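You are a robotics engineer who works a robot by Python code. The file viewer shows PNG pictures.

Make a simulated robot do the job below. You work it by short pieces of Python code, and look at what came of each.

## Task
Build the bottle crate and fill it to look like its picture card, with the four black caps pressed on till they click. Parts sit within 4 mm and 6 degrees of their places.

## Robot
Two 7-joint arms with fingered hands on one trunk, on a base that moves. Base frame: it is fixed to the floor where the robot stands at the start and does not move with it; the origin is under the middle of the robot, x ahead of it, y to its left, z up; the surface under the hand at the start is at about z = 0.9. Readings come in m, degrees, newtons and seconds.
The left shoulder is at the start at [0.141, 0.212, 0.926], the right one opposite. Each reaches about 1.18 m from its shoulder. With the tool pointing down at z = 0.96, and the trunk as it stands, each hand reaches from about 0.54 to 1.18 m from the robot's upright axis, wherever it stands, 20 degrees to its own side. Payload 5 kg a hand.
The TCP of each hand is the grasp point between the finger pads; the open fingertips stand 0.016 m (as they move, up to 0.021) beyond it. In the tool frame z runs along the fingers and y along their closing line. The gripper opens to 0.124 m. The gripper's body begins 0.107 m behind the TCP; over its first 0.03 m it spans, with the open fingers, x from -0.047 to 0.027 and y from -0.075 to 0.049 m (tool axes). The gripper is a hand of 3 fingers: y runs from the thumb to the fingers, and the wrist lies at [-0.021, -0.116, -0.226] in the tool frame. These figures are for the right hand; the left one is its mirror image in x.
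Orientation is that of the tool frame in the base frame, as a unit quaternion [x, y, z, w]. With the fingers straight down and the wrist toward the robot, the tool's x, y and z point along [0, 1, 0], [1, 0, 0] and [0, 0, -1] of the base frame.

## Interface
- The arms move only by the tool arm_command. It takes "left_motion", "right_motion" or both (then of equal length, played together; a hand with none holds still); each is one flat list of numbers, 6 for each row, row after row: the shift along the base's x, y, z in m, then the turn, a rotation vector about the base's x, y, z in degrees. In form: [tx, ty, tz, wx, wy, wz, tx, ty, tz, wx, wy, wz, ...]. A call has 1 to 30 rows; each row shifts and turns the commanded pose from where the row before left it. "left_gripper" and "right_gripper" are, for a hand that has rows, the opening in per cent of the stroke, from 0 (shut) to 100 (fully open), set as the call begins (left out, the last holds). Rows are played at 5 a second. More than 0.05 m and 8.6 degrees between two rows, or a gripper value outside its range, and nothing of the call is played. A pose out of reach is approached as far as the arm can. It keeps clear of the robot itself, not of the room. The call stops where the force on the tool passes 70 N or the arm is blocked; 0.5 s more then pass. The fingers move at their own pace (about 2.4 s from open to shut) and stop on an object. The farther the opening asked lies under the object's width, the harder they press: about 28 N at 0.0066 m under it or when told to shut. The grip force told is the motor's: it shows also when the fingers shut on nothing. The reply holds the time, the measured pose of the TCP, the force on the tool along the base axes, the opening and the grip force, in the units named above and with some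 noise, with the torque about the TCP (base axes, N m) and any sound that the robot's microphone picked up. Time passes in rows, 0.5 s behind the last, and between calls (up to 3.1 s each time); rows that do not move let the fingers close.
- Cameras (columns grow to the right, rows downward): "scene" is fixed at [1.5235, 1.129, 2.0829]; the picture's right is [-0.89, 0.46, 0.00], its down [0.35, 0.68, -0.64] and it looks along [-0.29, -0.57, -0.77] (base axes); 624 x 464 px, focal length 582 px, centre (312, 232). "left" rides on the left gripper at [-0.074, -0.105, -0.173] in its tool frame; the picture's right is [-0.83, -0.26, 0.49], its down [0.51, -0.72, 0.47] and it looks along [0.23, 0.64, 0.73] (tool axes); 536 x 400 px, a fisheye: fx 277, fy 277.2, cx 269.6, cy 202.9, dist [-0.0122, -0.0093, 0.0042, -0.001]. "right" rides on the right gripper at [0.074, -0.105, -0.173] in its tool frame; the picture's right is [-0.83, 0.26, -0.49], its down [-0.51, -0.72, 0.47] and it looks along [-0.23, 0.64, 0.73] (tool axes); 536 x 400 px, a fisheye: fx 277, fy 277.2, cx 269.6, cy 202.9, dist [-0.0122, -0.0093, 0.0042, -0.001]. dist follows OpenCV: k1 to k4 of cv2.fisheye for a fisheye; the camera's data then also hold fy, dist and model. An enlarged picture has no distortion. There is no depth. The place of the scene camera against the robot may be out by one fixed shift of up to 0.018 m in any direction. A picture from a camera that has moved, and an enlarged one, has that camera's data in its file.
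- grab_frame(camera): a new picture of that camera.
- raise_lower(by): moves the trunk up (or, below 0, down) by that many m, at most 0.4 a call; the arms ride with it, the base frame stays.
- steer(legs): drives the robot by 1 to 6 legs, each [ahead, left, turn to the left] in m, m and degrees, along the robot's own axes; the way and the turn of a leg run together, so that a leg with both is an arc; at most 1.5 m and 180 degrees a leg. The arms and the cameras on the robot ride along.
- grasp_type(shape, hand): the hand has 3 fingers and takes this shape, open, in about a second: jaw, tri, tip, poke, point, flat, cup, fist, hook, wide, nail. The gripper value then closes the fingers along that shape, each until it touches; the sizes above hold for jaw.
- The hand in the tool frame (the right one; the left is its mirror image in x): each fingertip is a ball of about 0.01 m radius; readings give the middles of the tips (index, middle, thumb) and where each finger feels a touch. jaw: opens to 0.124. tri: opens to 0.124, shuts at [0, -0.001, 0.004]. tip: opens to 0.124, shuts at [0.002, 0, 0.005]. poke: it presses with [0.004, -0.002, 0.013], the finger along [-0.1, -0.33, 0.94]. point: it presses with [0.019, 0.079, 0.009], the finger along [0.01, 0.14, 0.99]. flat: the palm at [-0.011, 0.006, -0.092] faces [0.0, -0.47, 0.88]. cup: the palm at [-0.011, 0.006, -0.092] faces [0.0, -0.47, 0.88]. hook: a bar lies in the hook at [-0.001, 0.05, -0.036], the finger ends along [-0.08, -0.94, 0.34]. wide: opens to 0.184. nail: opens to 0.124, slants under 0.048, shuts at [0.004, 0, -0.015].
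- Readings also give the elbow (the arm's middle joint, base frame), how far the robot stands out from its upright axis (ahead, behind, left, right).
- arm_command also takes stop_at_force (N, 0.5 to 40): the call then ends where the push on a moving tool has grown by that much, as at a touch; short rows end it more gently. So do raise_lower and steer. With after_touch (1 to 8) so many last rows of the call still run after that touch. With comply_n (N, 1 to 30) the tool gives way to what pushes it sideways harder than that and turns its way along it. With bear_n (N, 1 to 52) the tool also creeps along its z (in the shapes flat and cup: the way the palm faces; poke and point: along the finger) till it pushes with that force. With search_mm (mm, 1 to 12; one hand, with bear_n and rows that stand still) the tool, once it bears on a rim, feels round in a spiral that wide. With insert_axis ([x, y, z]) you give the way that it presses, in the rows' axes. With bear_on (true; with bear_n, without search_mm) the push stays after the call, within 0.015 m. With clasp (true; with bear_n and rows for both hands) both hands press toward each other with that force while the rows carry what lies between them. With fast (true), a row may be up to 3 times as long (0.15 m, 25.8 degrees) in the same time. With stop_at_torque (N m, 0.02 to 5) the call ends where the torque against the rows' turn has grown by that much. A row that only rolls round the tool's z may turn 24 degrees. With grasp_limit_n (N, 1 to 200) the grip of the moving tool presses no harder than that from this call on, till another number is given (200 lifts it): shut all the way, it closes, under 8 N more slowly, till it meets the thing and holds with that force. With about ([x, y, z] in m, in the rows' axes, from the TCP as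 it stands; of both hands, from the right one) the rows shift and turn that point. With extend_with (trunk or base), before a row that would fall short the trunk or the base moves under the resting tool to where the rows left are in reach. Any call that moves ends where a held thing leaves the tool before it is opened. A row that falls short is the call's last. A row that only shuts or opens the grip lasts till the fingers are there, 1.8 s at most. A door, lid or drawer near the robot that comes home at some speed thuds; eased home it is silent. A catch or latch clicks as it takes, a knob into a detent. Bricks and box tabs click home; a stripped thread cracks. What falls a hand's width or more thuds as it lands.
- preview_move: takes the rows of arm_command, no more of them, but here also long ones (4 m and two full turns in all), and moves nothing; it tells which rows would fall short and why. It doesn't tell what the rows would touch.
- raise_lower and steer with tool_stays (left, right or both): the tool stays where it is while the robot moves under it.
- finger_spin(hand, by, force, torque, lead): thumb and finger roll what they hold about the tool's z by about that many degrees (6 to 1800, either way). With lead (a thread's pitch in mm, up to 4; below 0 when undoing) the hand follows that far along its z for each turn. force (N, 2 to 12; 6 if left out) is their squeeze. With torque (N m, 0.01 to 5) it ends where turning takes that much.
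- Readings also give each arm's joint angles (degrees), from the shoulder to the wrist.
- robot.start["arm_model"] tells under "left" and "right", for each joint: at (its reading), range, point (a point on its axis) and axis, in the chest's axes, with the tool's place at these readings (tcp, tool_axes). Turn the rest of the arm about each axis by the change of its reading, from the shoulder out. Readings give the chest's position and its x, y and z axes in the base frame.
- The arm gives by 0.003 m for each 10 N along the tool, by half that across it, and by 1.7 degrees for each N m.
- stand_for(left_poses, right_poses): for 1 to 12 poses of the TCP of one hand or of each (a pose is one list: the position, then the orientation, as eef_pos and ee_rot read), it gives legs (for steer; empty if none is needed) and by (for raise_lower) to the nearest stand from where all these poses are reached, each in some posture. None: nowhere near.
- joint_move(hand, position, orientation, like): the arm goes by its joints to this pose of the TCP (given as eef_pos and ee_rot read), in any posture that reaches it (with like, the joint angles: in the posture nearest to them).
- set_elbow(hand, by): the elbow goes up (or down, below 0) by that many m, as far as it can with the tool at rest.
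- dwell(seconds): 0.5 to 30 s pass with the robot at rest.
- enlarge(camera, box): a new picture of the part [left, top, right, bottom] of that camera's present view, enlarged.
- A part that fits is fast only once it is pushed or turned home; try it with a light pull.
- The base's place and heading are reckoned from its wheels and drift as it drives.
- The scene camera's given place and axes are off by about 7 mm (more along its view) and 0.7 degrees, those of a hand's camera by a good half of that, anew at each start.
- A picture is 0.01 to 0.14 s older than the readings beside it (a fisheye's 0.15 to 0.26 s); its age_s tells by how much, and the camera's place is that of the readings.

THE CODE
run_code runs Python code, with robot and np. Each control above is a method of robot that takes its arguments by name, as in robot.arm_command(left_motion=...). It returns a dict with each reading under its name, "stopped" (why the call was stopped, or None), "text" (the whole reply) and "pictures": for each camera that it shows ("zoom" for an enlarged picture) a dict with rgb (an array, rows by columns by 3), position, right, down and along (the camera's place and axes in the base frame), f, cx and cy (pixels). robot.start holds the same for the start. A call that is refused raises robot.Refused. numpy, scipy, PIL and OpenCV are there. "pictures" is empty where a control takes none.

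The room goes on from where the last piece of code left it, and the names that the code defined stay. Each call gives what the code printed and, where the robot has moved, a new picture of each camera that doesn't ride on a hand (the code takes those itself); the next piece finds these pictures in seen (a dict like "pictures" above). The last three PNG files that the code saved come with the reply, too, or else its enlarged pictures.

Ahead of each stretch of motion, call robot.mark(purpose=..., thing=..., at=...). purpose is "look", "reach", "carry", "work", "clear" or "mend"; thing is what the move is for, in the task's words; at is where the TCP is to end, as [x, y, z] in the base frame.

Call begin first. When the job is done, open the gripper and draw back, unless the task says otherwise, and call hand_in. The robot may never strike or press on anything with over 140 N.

Request:
begin()

```text
The code runs in /workdir/runs/start0.
t: 0.0
left_eef_pos: [0.5411, 0.4892, 1.177]
left_ee_rot: [0.707, 0.707, 0.0, 0.001]
left_force: [-0.7, 0.3, -0.4]
left_torque: [-0.03, 0.02, 0.0]
left_width: 0.1233
left_grip_force: 0.1
left_shape: jaw
left_fingertips: [[-0.0093, 0.0711, 0.0037], [0.0161, 0.0717, 0.0056], [-0.0001, -0.0725, 0.0024]]
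left_joint angles: [56.8, 109.1, 36.5, 103.1, 109.5, -96.3, 24.0]
left_elbow: [0.133, 0.6551, 1.1059]
right_eef_pos: [0.8296, -0.0594, 1.183]
right_ee_rot: [0.707, 0.707, 0.0, 0.0]
right_force: [0.0, -1.0, -0.6]
right_torque: [-0.01, 0.03, 0.01]
right_width: 0.1236
right_grip_force: 0.1
right_shape: jaw
right_fingertips: [[0.0089, 0.071, 0.0047], [-0.0161, 0.0719, 0.0051], [0.0001, -0.0716, 0.0022]]
right_joint angles: [151.7, 19.9, -51.3, 78.1, 63.1, -115.2, 45.7]
right_elbow: [0.5745, -0.3473, 1.0834]
trunk travel left (down, up): [-0.125, 0.438]
robot x, y, heading: [-0.0005, -0.0007, -0.1]
stands out: [0.925, 0.306, 0.744, 0.445]
chest position: [0.1262, 0.0002, 0.9391]
chest axes: [[0.7178, 0.0, -0.6962], [0.0, 1.0, 0.0], [0.6962, 0.0, 0.7178]]
at 0 s; pictures: scene
```

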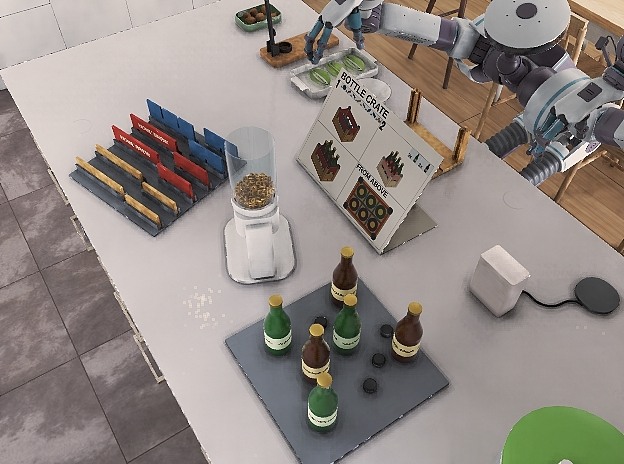

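```python
from PIL import Image
import pprint
def save(p,name,scale=1):
    im=Image.fromarray(p['rgb'])
    if scale!=1: im=im.resize((int(im.width*scale),int(im.height*scale)),Image.LANCZOS)
    im.save(name)
print(robot.start.keys())
print({k:(v if k!='rgb' else v.shape) for k,v in robot.start['pictures']['scene'].items()})
r=robot.enlarge(camera='scene',box=[285,60,455,260])
p=r['pictures']['zoom'];print({k:(v if k!='rgb' else v.shape) for k,v in p.items()});save(p,'a.png',1.5)
r=robot.enlarge(camera='scene',box=[60,85,250,245])
save(r['pictures']['zoom'],'b.png',1.5)
r=robot.enlarge(camera='scene',box=[380,70,490,190])
save(r['pictures']['zoom'],'c.png',1.5)
pprint.pprint(robot.start['arm_model'])
```

```text
dict_keys(['stopped', 'text', 't', 'left_eef_pos', 'left_ee_rot', 'left_force', 'left_torque', 'left_width', 'left_grip_force', 'left_shape', 'left_fingertips', 'left_joint angles', 'left_elbow', 'right_eef_pos', 'right_ee_rot', 'right_force', 'right_torque', 'right_width', 'right_grip_force', 'right_shape', 'right_fingertips', 'right_joint angles', 'right_elbow', 'trunk travel left (down, up)', 'robot x, y, heading', 'stands out', 'chest position', 'chest axes', 'pictures', 'arm_model'])
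{'position': array([1.5235, 1.129 , 2.0829]), 'right': array([-0.8891,  0.4577,  0.    ]), 'down': array([ 0.3505,  0.6809, -0.6431]), 'along': array([-0.2943, -0.5718, -0.7658]), 'f': 581.9, 'cx': 312.0, 'cy': 232.0, 'age_s': 0.028, 'rgb': (464, 624, 3)}
{'position': array([1.5235, 1.129 , 2.0829]), 'right': array([-0.8891,  0.4577,  0.    ]), 'down': array([ 0.3505,  0.6809, -0.6431]), 'along': array([-0.2943, -0.5718, -0.7658]), 'f': 1350.1, 'cx': 177.4, 'cy': 399.0, 'age_s': 0.028, 'rgb': (464, 624, 3)}
{'left': {'at': [56.82, 109.12, 36.53, 103.09, 109.51, -96.27, 23.97],
          'axis': [[0.0, -1.0, 0.0],
                   [0.5473, 0.0, 0.8369],
                   [0.2741, -0.9448, -0.1793],
                   [0.9612, 0.2632, 0.0826],
                   [-0.0321, 0.4039, -0.9143],
                   [-0.0628, -0.9137, -0.4014],
                   [-0.988, 0.0002, 0.1543]],
          'point': [[0.02, 0.1279, 0.0],
                    [0.02, 0.2117, 0.0],
                    [-0.0194, 0.3473, 0.0257],
                    [-0.1123, 0.6567, 0.121],
                    [-0.1176, 0.6311, 0.2644],
                    [-0.1079, 0.5098, 0.5389],
                    [-0.0536, 0.5098, 0.5305]],
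          'range': [[-66.0, 170.0],
                    [-23.0, 147.0],
                    [-147.0, 147.0],
                    [2.0, 144.0],
                    [-164.0, 164.0],
                    [-115.0, 115.0],
                    [-172.0, 172.0]],
          'slides': [False, False, False, False, False, False, False],
          'tcp': [0.1322, 0.4885, 0.4577],
          'tool_axes': [[0.0002, 1.0, 0.0001],
                        [0.7178, -0.0002, 0.6962],
                        [0.6962, -0.0001, -0.7178]]},
 'right': {'at': [151.66, 19.94, -51.3, 78.08, 63.06, -115.17, 45.67],
           'axis': [[0.0, -1.0, 0.0],
                    [0.8801, 0.0, -0.4747],
                    [0.4463, -0.3411, 0.8273],
                    [-0.7881, -0.5877, 0.1828],
                    [-0.3225, 0.6474, 0.6906],
                    [0.1102, -0.6989, 0.7067],
                    [0.988, -0.0001, -0.1542]],
           'point': [[0.02, -0.128, 0.0],
                     [0.02, -0.2117, 0.0],
                     [0.084, -0.2607, 0.1187],
                     [0.2183, -0.3486, 0.4149],
                     [0.1915, -0.2745, 0.5376],
                     [0.0947, -0.0801, 0.7449],
                     [0.149, -0.0801, 0.7365]],
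           'range': [[-66.0, 170.0],
                     [-23.0, 147.0],
                     [-147.0, 147.0],
                     [2.0, 144.0],
                     [-164.0, 164.0],
                     [-115.0, 115.0],
                     [-172.0, 172.0]],
           'slides': [False, False, False, False, False, False, False],
           'tcp': [0.3348, -0.0588, 0.6637],
           'tool_axes': [[0.0001, 1.0, 0.0001],
                         [0.7178, -0.0001, 0.6963],
                         [0.6963, 0.0, -0.7178]]}}
at 0 s; pictures: a.png, b.png, c.png
```

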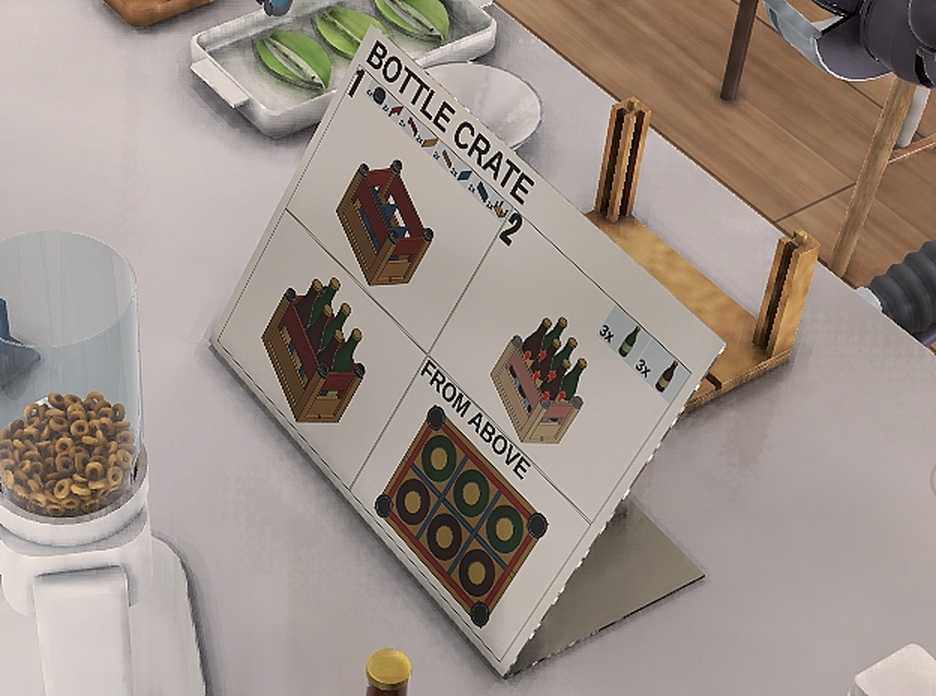

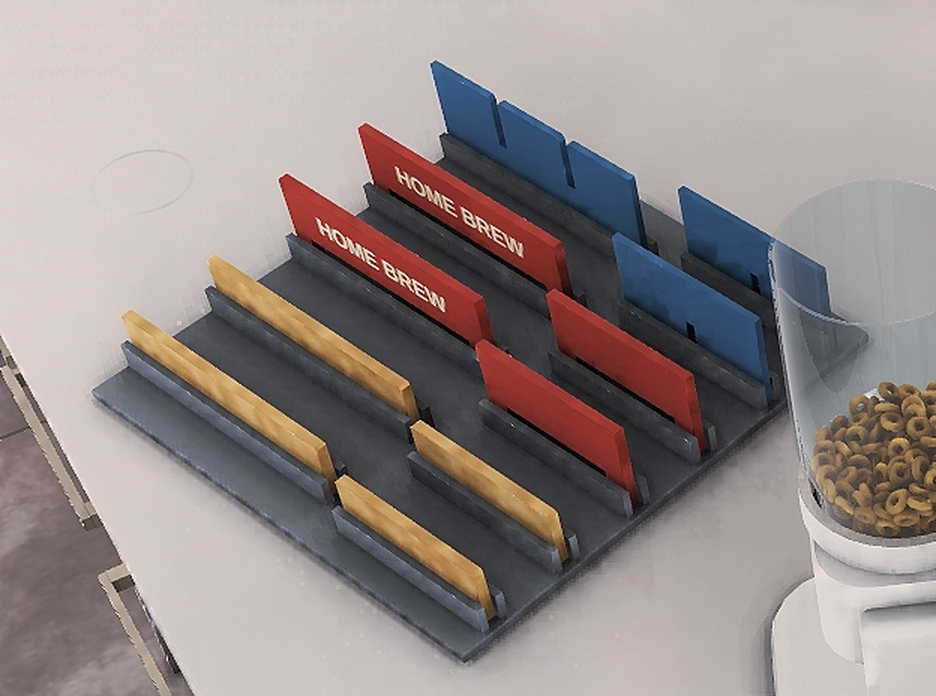

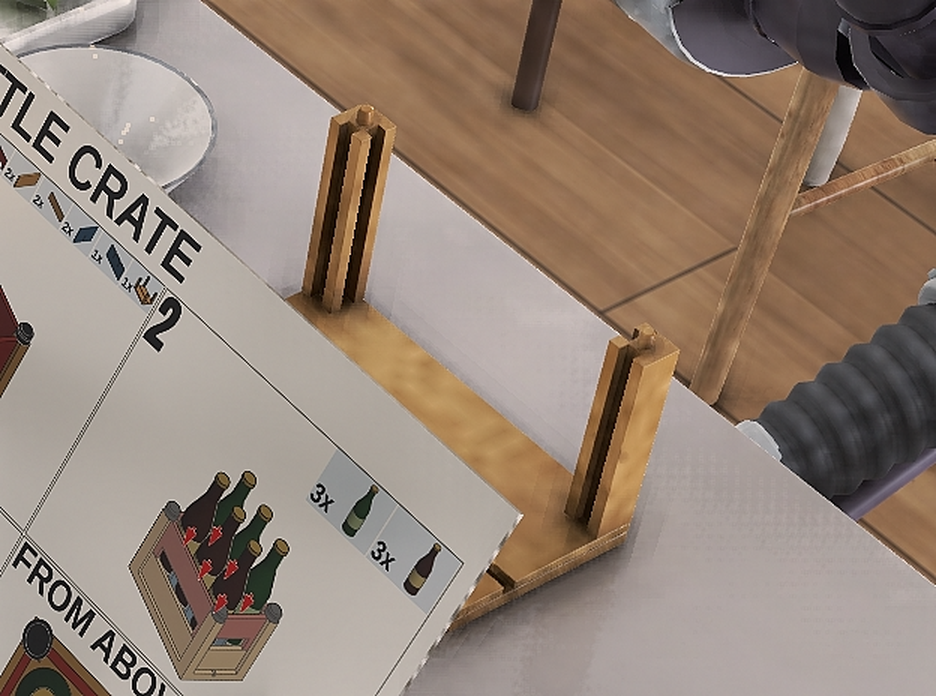

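```python
r=robot.enlarge(camera='scene',box=[315,75,400,155]); save(r['pictures']['zoom'],'a.png',2)
r=robot.enlarge(camera='scene',box=[295,128,365,192]); save(r['pictures']['zoom'],'b.png',2)
r=robot.enlarge(camera='scene',box=[330,140,430,245]); save(r['pictures']['zoom'],'c.png',2)
```

```text
at 0 s; pictures: a.png, b.png, c.png
```

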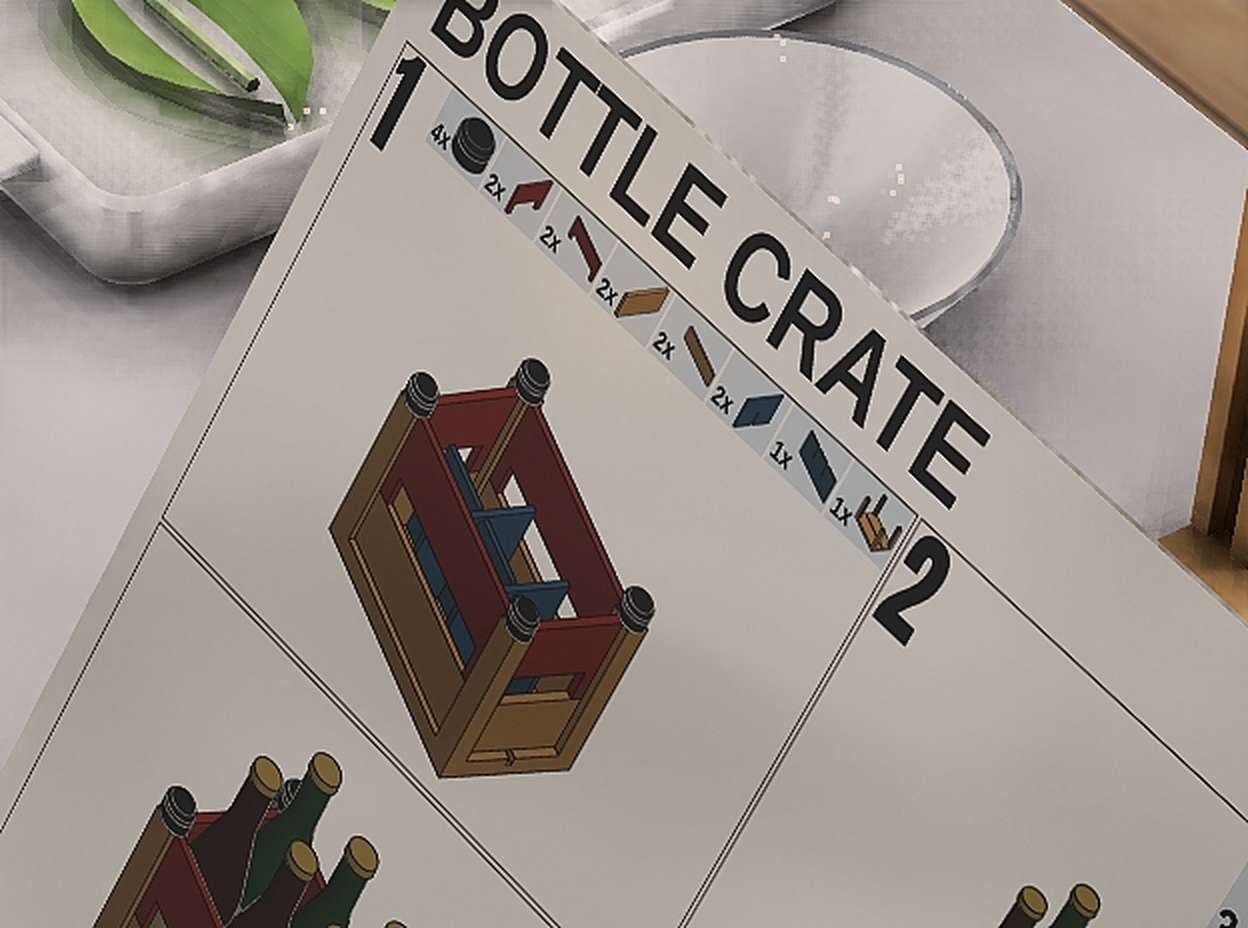

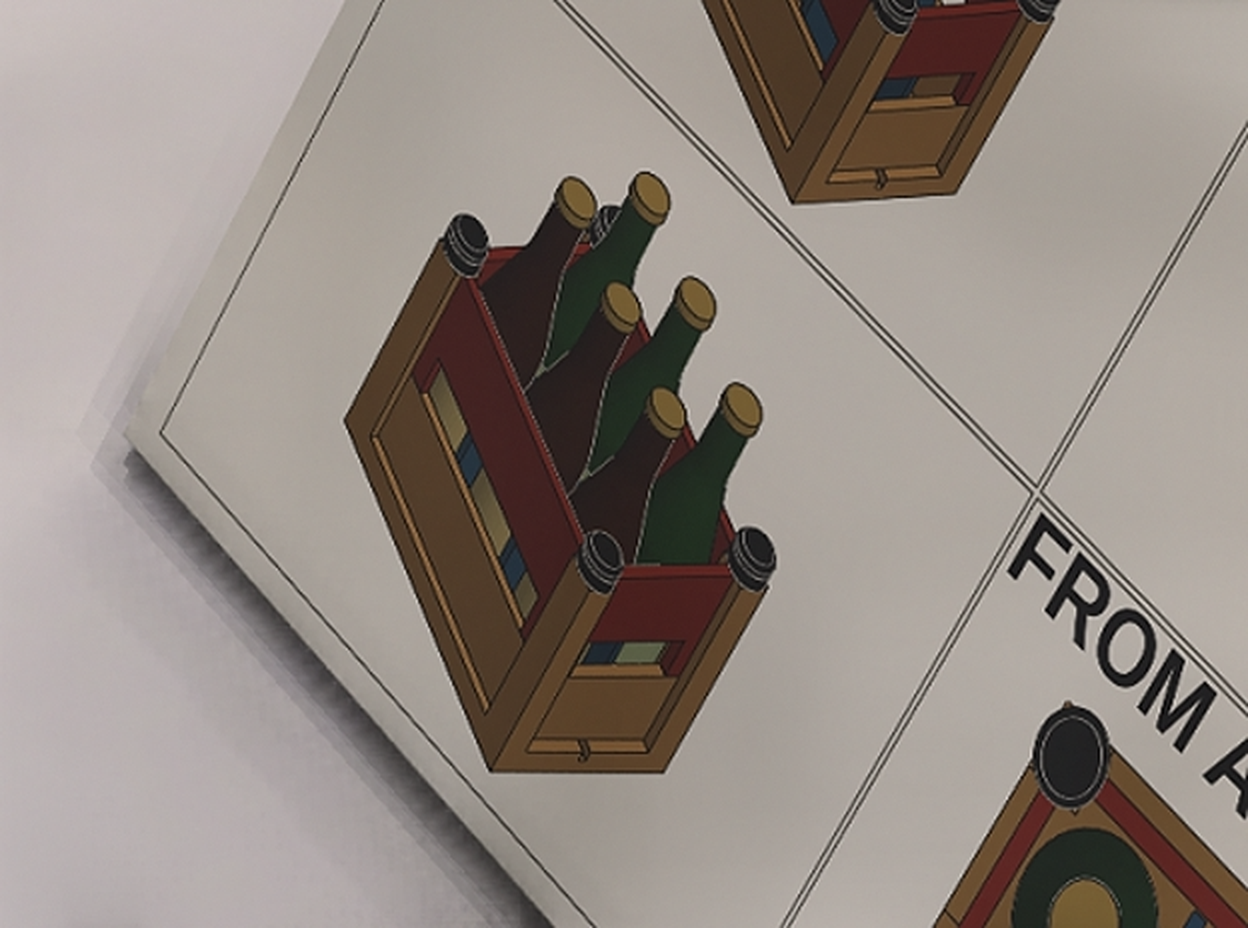

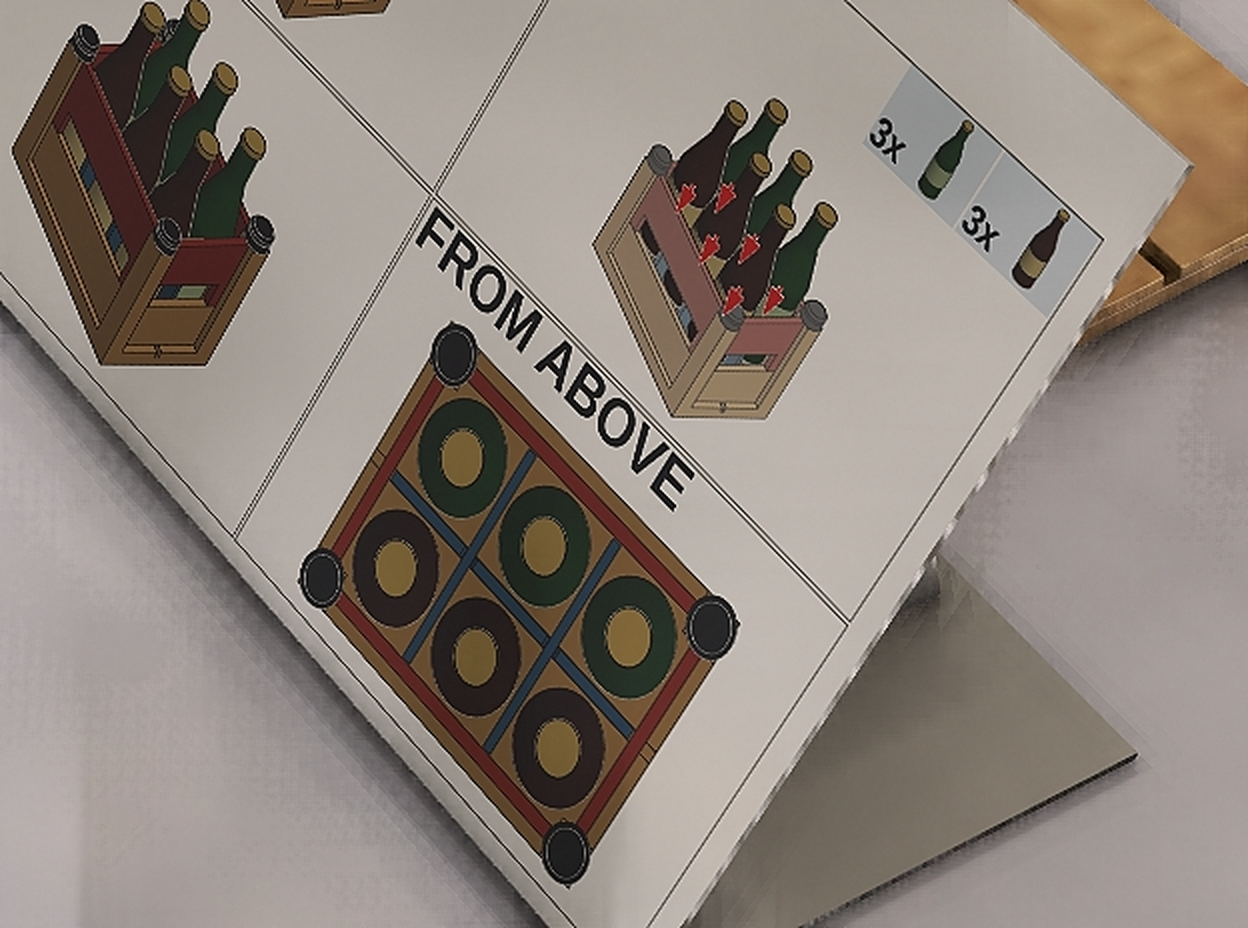

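```python
L0=robot.grab_frame(camera='left')['pictures']['left']; save(L0,'a.png',2)
R0=robot.grab_frame(camera='right')['pictures']['right']; save(R0,'b.png',2)
print({k:(v if k!='rgb' else v.shape) for k,v in L0.items()})
print({k:(v if k!='rgb' else v.shape) for k,v in R0.items()})
r=robot.enlarge(camera='scene',box=[215,235,460,464]); save(r['pictures']['zoom'],'c.png',2)
```

```text
{'position': array([0.4373, 0.4166, 1.3482]), 'right': array([-0.2621, -0.8296, -0.493 ]), 'down': array([-0.7209,  0.508 , -0.4715]), 'along': array([ 0.6416,  0.2319, -0.7311]), 'f': 277.0, 'cx': 269.6, 'cy': 202.9, 'fy': 277.2, 'dist': array([-0.0122, -0.0093,  0.0042, -0.001 ]), 'model': 'fisheye', 'age_s': 0.176, 'rgb': (400, 536, 3)}
{'position': array([0.7251, 0.015 , 1.356 ]), 'right': array([ 0.2598, -0.8301,  0.4935]), 'down': array([-0.7221, -0.5063, -0.4714]), 'along': array([ 0.6412, -0.2338, -0.7309]), 'f': 277.0, 'cx': 269.6, 'cy': 202.9, 'fy': 277.2, 'dist': array([-0.0122, -0.0093,  0.0042, -0.001 ]), 'model': 'fisheye', 'age_s': 0.237, 'rgb': (400, 536, 3)}
at 0 s; pictures: a.png, b.png, c.png
```

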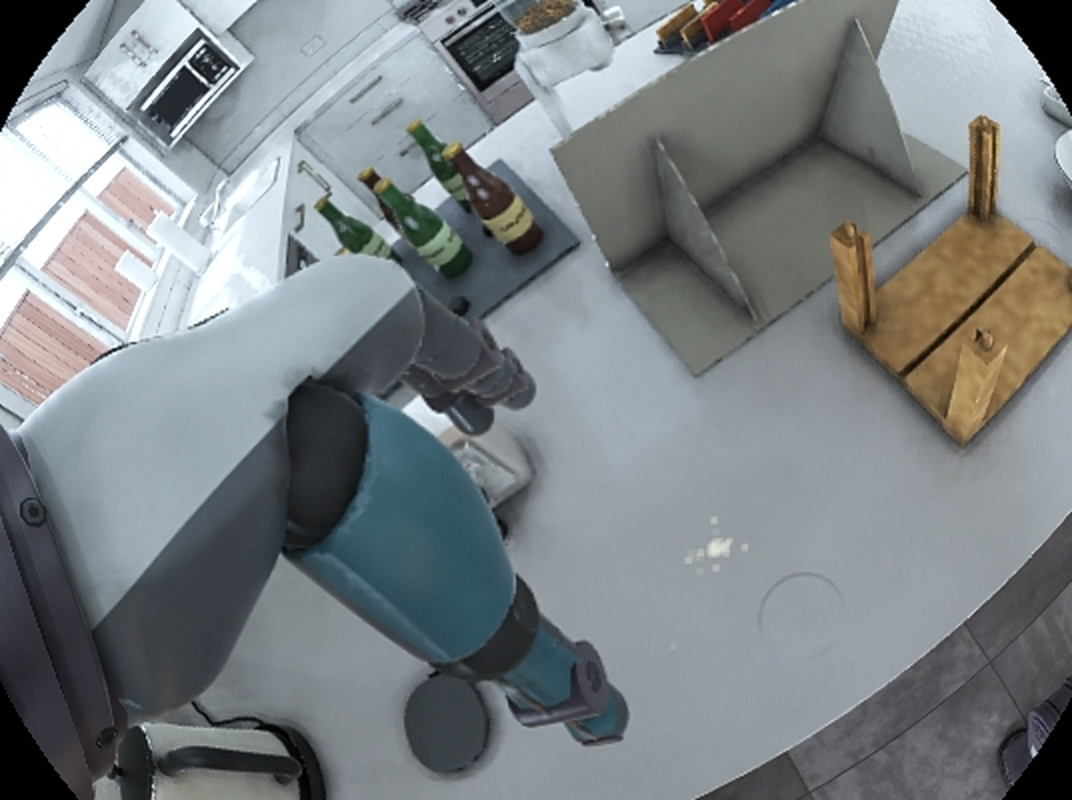

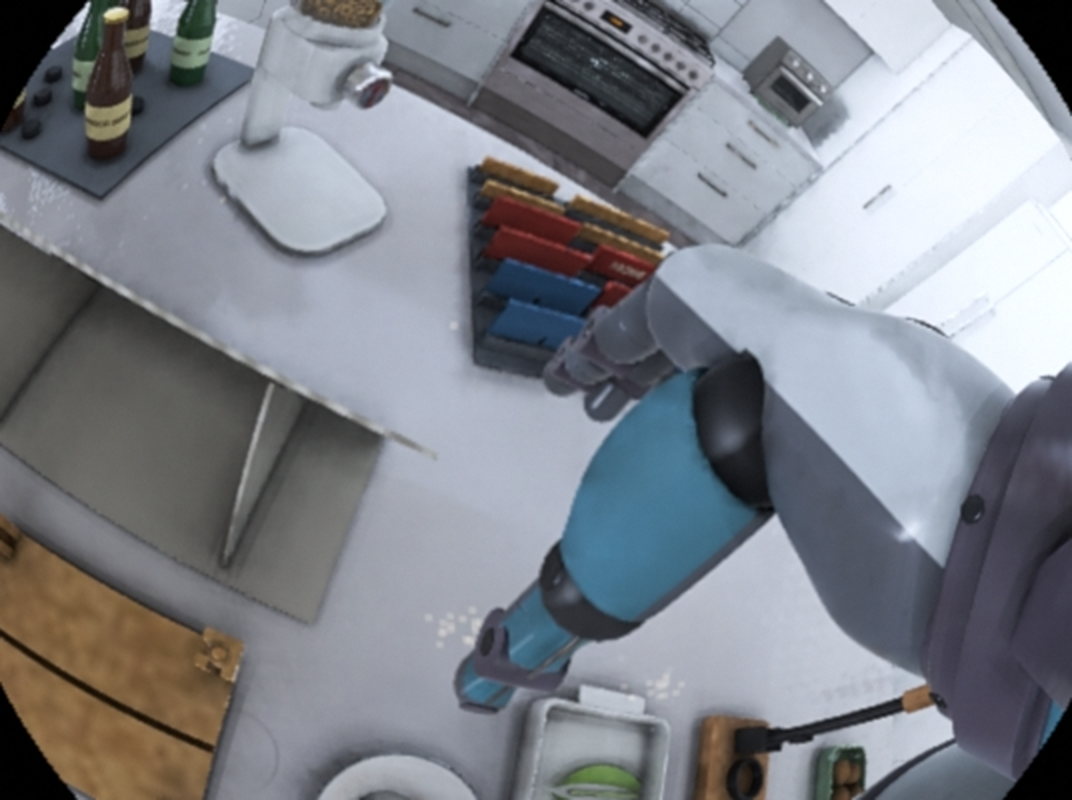

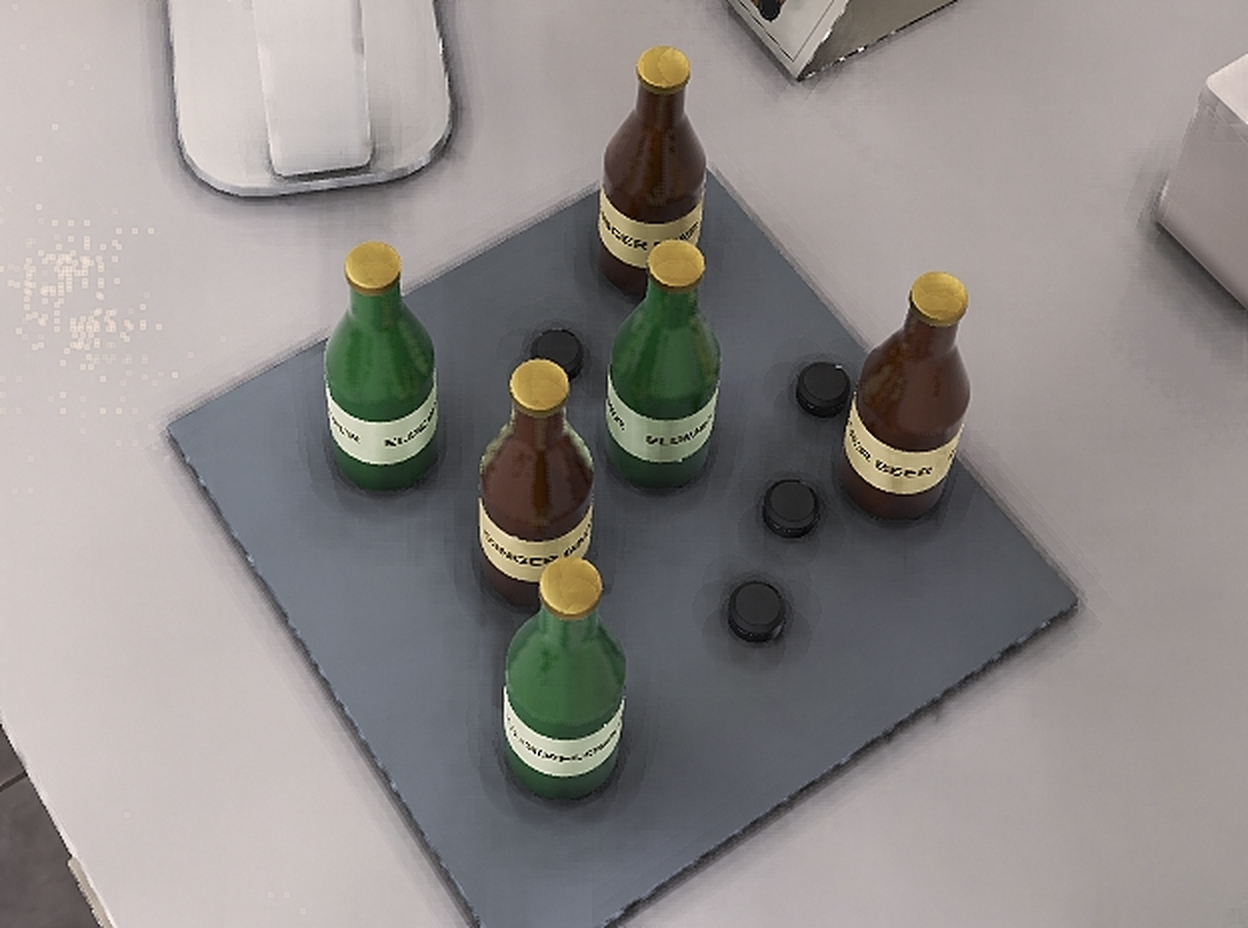

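```python
import cv2, pickle
from scipy.spatial.transform import Rotation as Rot
from scipy.optimize import least_squares
np.set_printoptions(precision=4,suppress=True,linewidth=150)
def Rm(p): return np.array([p['right'],p['down'],p['along']],float)
def ray(p,u,v):
    if p.get('model')=='fisheye':
        K=np.array([[p['f'],0,p['cx']],[0,p['fy'],p['cy']],[0,0,1]])
        xd=(u-p['cx'])/p['f']; yd=(v-p['cy'])/p['fy']; rd=np.hypot(xd,yd); k=p['dist']; th=rd
        for i in range(20):
            f=th*(1+k[0]*th**2+k[1]*th**4+k[2]*th**6+k[3]*th**8)-rd
            df=1+3*k[0]*th**2+5*k[1]*th**4+7*k[2]*th**6+9*k[3]*th**8
            th-=f/df
        d=np.array([np.sin(th)*xd/max(rd,1e-9),np.sin(th)*yd/max(rd,1e-9),np.cos(th)])
    else:
        d=np.array([(u-p['cx'])/p['f'],(v-p['cy'])/p.get('fy',p['f']),1.])
    d=Rm(p).T@d
    return d/np.linalg.norm(d)
def proj(p,X):
    X=np.atleast_2d(X); c=(X-p['position'])@Rm(p).T
    if p.get('model')=='fisheye':
        r=np.hypot(c[:,0],c[:,1]); th=np.arctan2(r,c[:,2]); k=p['dist']
        td=th*(1+k[0]*th**2+k[1]*th**4+k[2]*th**6+k[3]*th**8)
        s=td/np.maximum(r,1e-12)
        return np.c_[p['cx']+p['f']*c[:,0]*s,p['cy']+p['fy']*c[:,1]*s]
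    return np.c_[p['cx']+p['f']*c[:,0]/c[:,2],p['cy']+p.get('fy',p['f'])*c[:,1]/c[:,2]]
def onz(p,u,v,z):
    d=ray(p,u,v); return p['position']+d*(z-p['position'][2])/d[2]
def tri(obs):
    A=np.zeros((3,3));b=np.zeros(3)
    for p,u,v in obs:
        d=ray(p,u,v);M=np.eye(3)-np.outer(d,d);A+=M;b+=M@p['position']
    X=np.linalg.solve(A,b)
    return X,[float(np.linalg.norm(np.cross(X-p['position'],ray(p,u,v)))) for p,u,v in obs]
def zoom(cam,box,name=None,s=2):
    p=robot.enlarge(camera=cam,box=[int(b) for b in box])['pictures']['zoom']
    if name: save(p,name,s)
    return p
def info(p): print({k:(v if k!='rgb' else v.shape) for k,v in p.items()})
S0=robot.start['pictures']['scene']
ZL0=zoom('left',[400,40,536,240],'a.png');info(ZL0)
ZR0=zoom('right',[0,240,150,400],'b.png');info(ZR0)
ZR1=zoom('right',[220,60,350,200],'c.png');info(ZR1)
```

```text
{'position': array([0.4373, 0.4166, 1.3482]), 'right': array([-0.2621, -0.8296, -0.493 ]), 'down': array([-0.7209,  0.508 , -0.4715]), 'along': array([ 0.6416,  0.2319, -0.7311]), 'f': 227.7, 'cx': 47.4, 'cy': 488.2, 'age_s': 0.176, 'rgb': (536, 536, 3)}
{'position': array([0.7251, 0.015 , 1.356 ]), 'right': array([ 0.2598, -0.8301,  0.4935]), 'down': array([-0.7221, -0.5063, -0.4714]), 'along': array([ 0.6412, -0.2338, -0.7309]), 'f': 267.9, 'cx': 574.4, 'cy': -38.8, 'age_s': 0.237, 'rgb': (536, 536, 3)}
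{'position': array([0.7251, 0.015 , 1.356 ]), 'right': array([ 0.2598, -0.8301,  0.4935]), 'down': array([-0.7221, -0.5063, -0.4714]), 'along': array([ 0.6412, -0.2338, -0.7309]), 'f': 926.2, 'cx': 206.8, 'cy': 545.5, 'age_s': 0.237, 'rgb': (536, 536, 3)}
at 0 s; pictures: a.png, b.png, c.png
```

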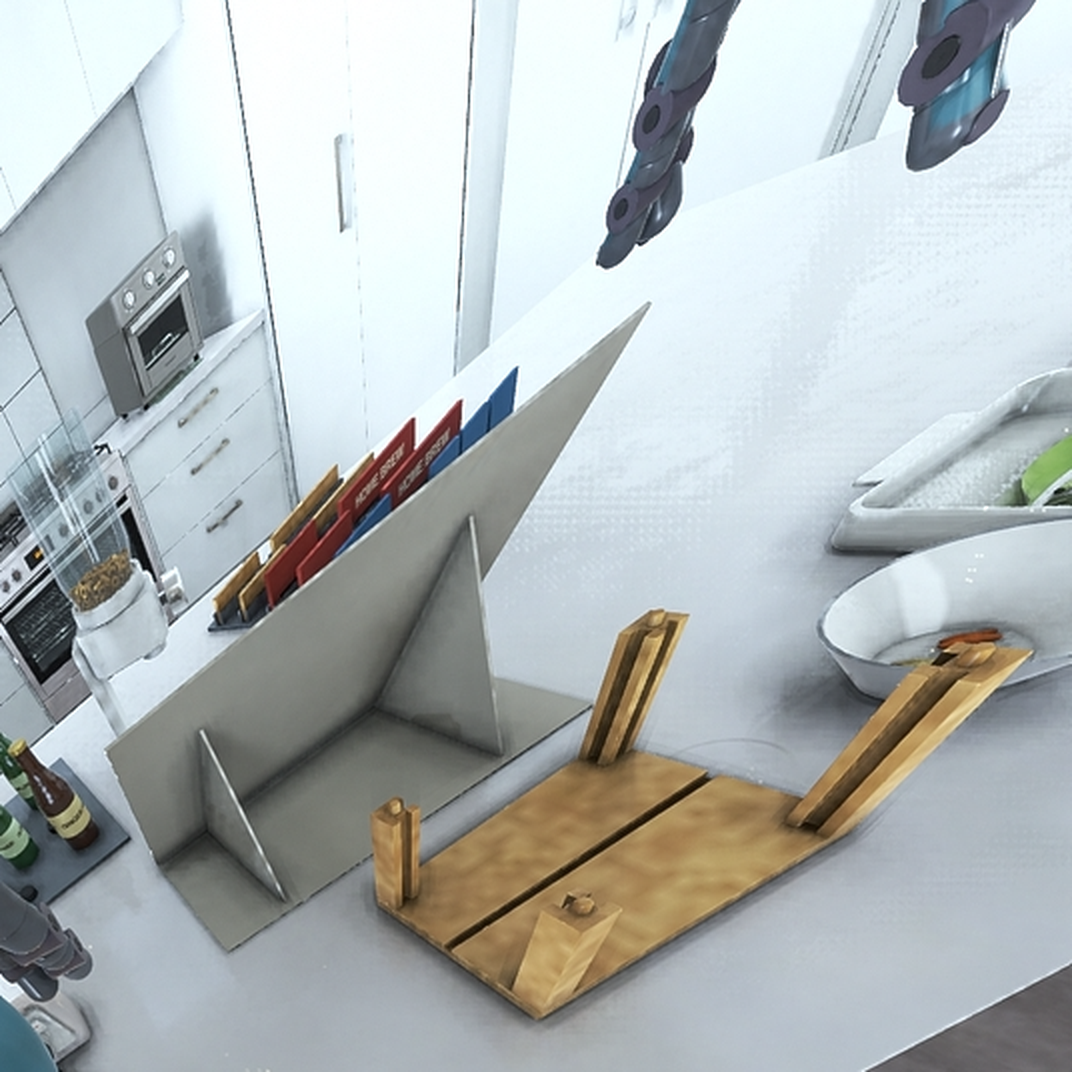

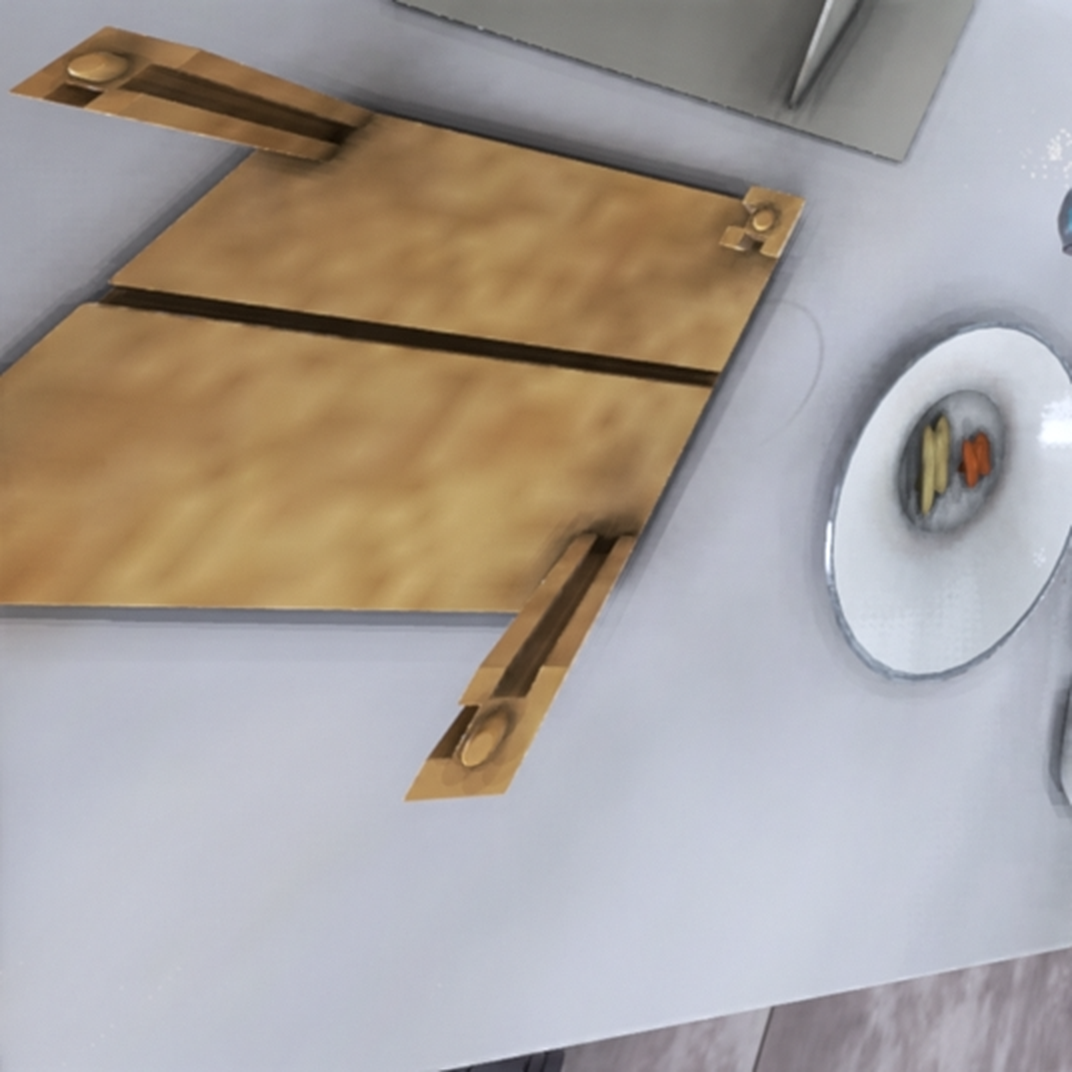

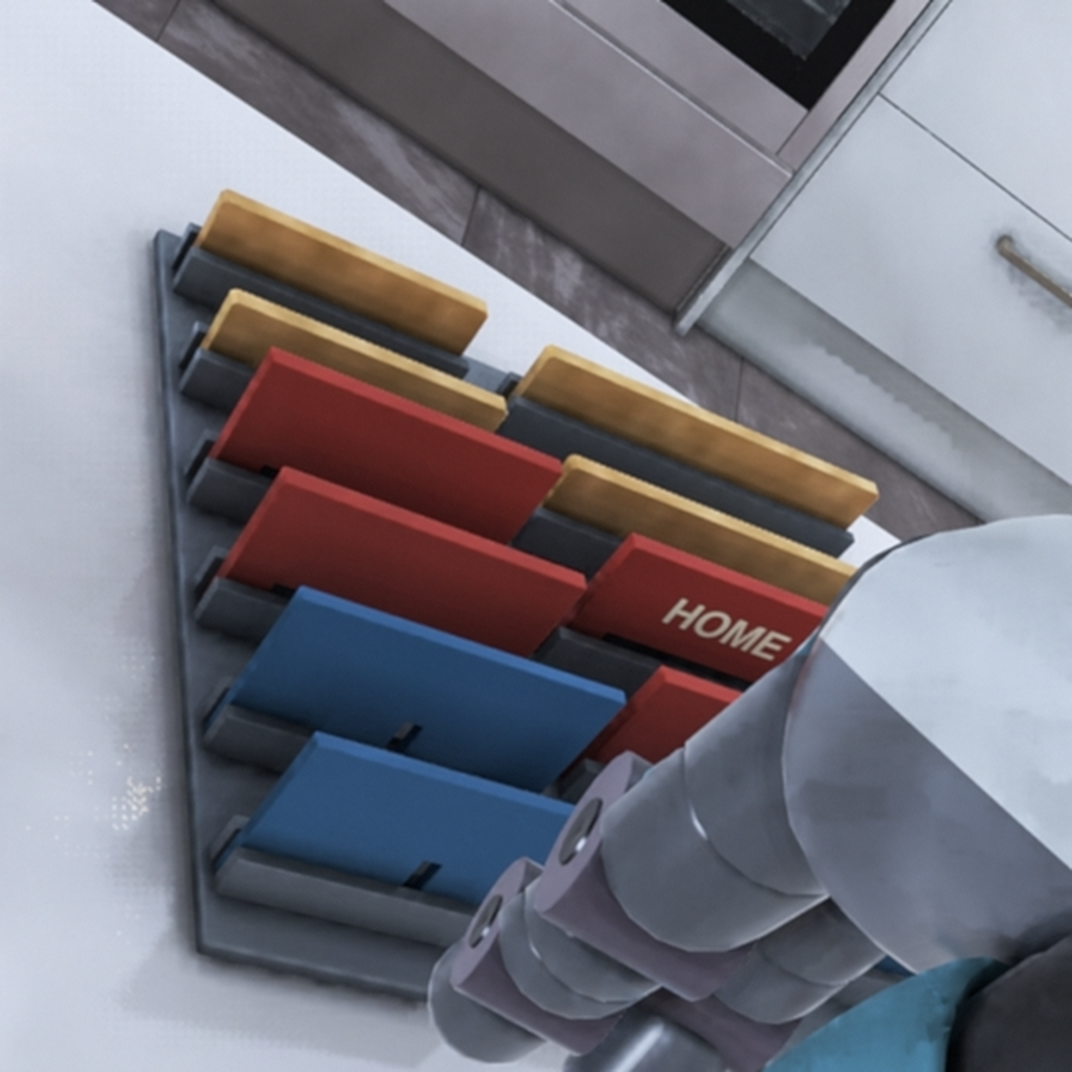

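```python
def ortho(p,z,x0,x1,y0,y1,res):
    # image: up = +x, left = +y
    xs=np.arange(x1,x0,-res); ys=np.arange(y1,y0,-res)
    X,Y=np.meshgrid(xs,ys,indexing='ij')
    P=np.c_[X.ravel(),Y.ravel(),np.full(X.size,z)]
    uv=proj(p,P).astype(np.float32)
    return cv2.remap(p['rgb'],uv[:,0].reshape(X.shape),uv[:,1].reshape(X.shape),cv2.INTER_CUBIC)
def grid(img,x0,x1,y0,y1,res,step):
    img=img.copy()
    for x in np.arange(np.ceil(x0/step)*step,x1,step):
        r=int(round((x1-x)/res)); cv2.line(img,(0,r),(img.shape[1],r),(255,255,0),1); cv2.putText(img,'%.2f'%x,(2,r-2),0,0.45,(255,0,0),1)
    for y in np.arange(np.ceil(y0/step)*step,y1,step):
        c=int(round((y1-y)/res)); cv2.line(img,(c,0),(c,img.shape[0]),(255,255,0),1); cv2.putText(img,'%.2f'%y,(c+2,12),0,0.45,(255,0,0),1)
    return img
a=(0.3,1.7,-0.7,1.1,0.0015)
Image.fromarray(grid(ortho(S0,0.9,*a),*a,0.1)).save('a.png')
ZS1=zoom('scene',[380,70,490,190])
# pegs
print('near-left', tri([(ZL0,581/2,901/2),(ZS1,644/1.5,331/1.5)]))
print('near-right', tri([(ZL0,975/2,651/2),(ZS1,366/1.5,111/1.5),(ZR0,484/2,740/2)]))
print('far-left', tri([(ZL0,394/2,802/2),(ZR0,95/2,67/2)]))
print('far-right', tri([(ZL0,657/2,616/2),(ZR0,763/2,219/2)]))
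```

```text
near-left (array([0.5691, 0.2103, 1.032 ]), [0.007262057735024439, 0.007262057735024674])
near-right (array([0.5964, 0.0124, 1.0372]), [0.008143762693858358, 0.008168447792285823, 0.009484170019038762])
far-left (array([0.7106, 0.2349, 1.0328]), [0.004117445621379831, 0.004117445621379907])
far-right (array([0.7325, 0.0312, 1.0337]), [0.0067922963522343265, 0.006792296352234361])
at 0 s; pictures: a.png
```

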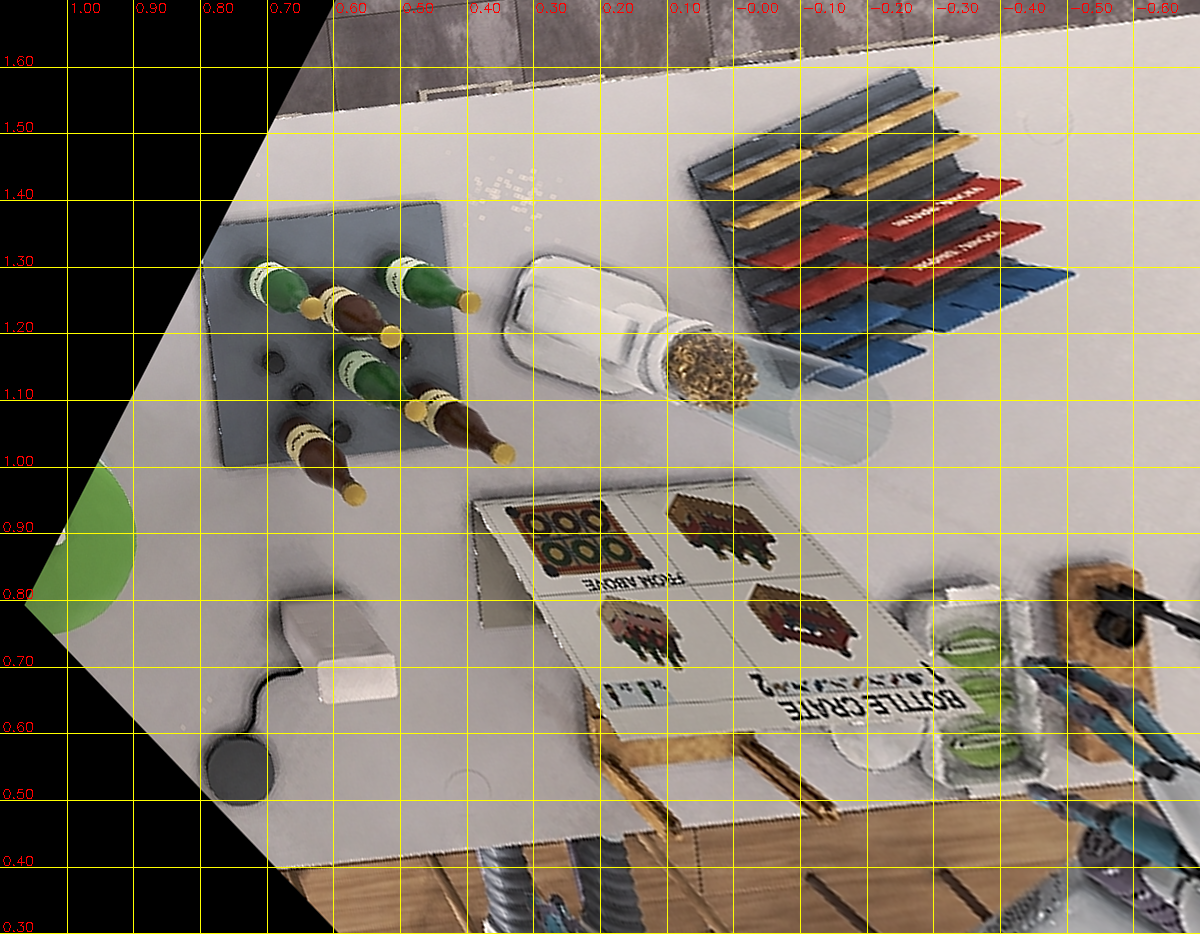

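```python
def Rdown(yaw=0,tilt=0,roll=0):
    # tool pointing down, y (thumb->fingers) along heading yaw; tilt>0 leans the fingers forward
    R0_=np.array([[0,1,0],[1,0,0],[0,0,-1]],float).T
    return Rot.from_euler('z',yaw,degrees=True)*Rot.from_euler('y',-tilt,degrees=True)*Rot.from_euler('x',roll,degrees=True)*Rot.from_matrix(R0_)
def pose(p,R): return [float(x) for x in p]+[float(x) for x in R.as_quat()]
for u,v in [(0,70),(203,0),(205,455),(355,45),(624,258)]:
    print((u,v),onz(S0,u,v,0.9))
for nm,p in [('farlong',[1.51,-0.19,0.95]),('farshort',[1.45,-0.0,0.95]),('red',[1.37,-0.26,0.98]),('blue',[1.2,-0.13,0.98]),('bottle',[1.29,0.7,1.06])]:
    for hand in ['right','left']:
        try:
            r=robot.stand_for(**{hand+'_poses':[pose(p,Rdown(22))]})
            print(nm,hand,r['text'])
        except Exception as e: print(nm,hand,'ERR',e)
```

```text
(0, 70) [ 1.6945 -0.9006  0.9   ]
(203, 0) [ 0.9023 -1.0283  0.9   ]
(205, 455) [1.5276 0.6674 0.9   ]
(355, 45) [ 0.5236 -0.4721  0.9   ]
(624, 258) [0.3989 0.6884 0.9   ]
farlong right legs: None
by: None
farlong left legs: None
by: None
farshort right legs: None
by: None
farshort left legs: None
by: None
red right legs: [[0.225, -0.3, 0.0], [0.0, 0.0, 60.0]]
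by: 0.1
red left legs: [[0.225, -0.3, 0.0], [0.0, 0.0, -60.0]]
by: 0.1
blue right legs: [[0.225, -0.3, 0.0], [0.0, 0.0, 30.0]]
by: 0.0
blue left legs: [[0.225, -0.3, 0.0], [0.0, 0.0, -15.0]]
by: 0.0
bottle right legs: None
by: None
bottle left legs: None
by: None
at 0 s; pictures: scene
```

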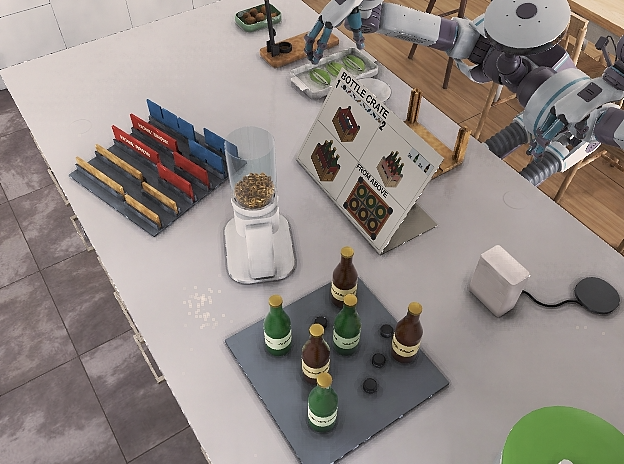

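```python
a=(-1.5,4.0,-3.0,3.0,0.006)
def ortho2(p,z,x0,x1,y0,y1,res):
    xs=np.arange(x1,x0,-res); ys=np.arange(y1,y0,-res)
    X,Y=np.meshgrid(xs,ys,indexing='ij')
    P=np.c_[X.ravel(),Y.ravel(),np.full(X.size,z)]
    uv=proj(p,P).astype(np.float32)
    bad=((P-p['position'])@p['along'])<=0.0
    uv[bad]=-10
    return cv2.remap(p['rgb'],uv[:,0].reshape(X.shape),uv[:,1].reshape(X.shape),cv2.INTER_CUBIC)
Image.fromarray(grid(ortho2(S0,0.0,*a),*a,0.5)).save('a.png')
Image.fromarray(grid(ortho2(R0,0.0,*a),*a,0.5)).save('b.png')
Image.fromarray(grid(ortho2(L0,0.0,*a),*a,0.5)).save('c.png')
```

```text
at 0 s; pictures: a.png, b.png, c.png
```

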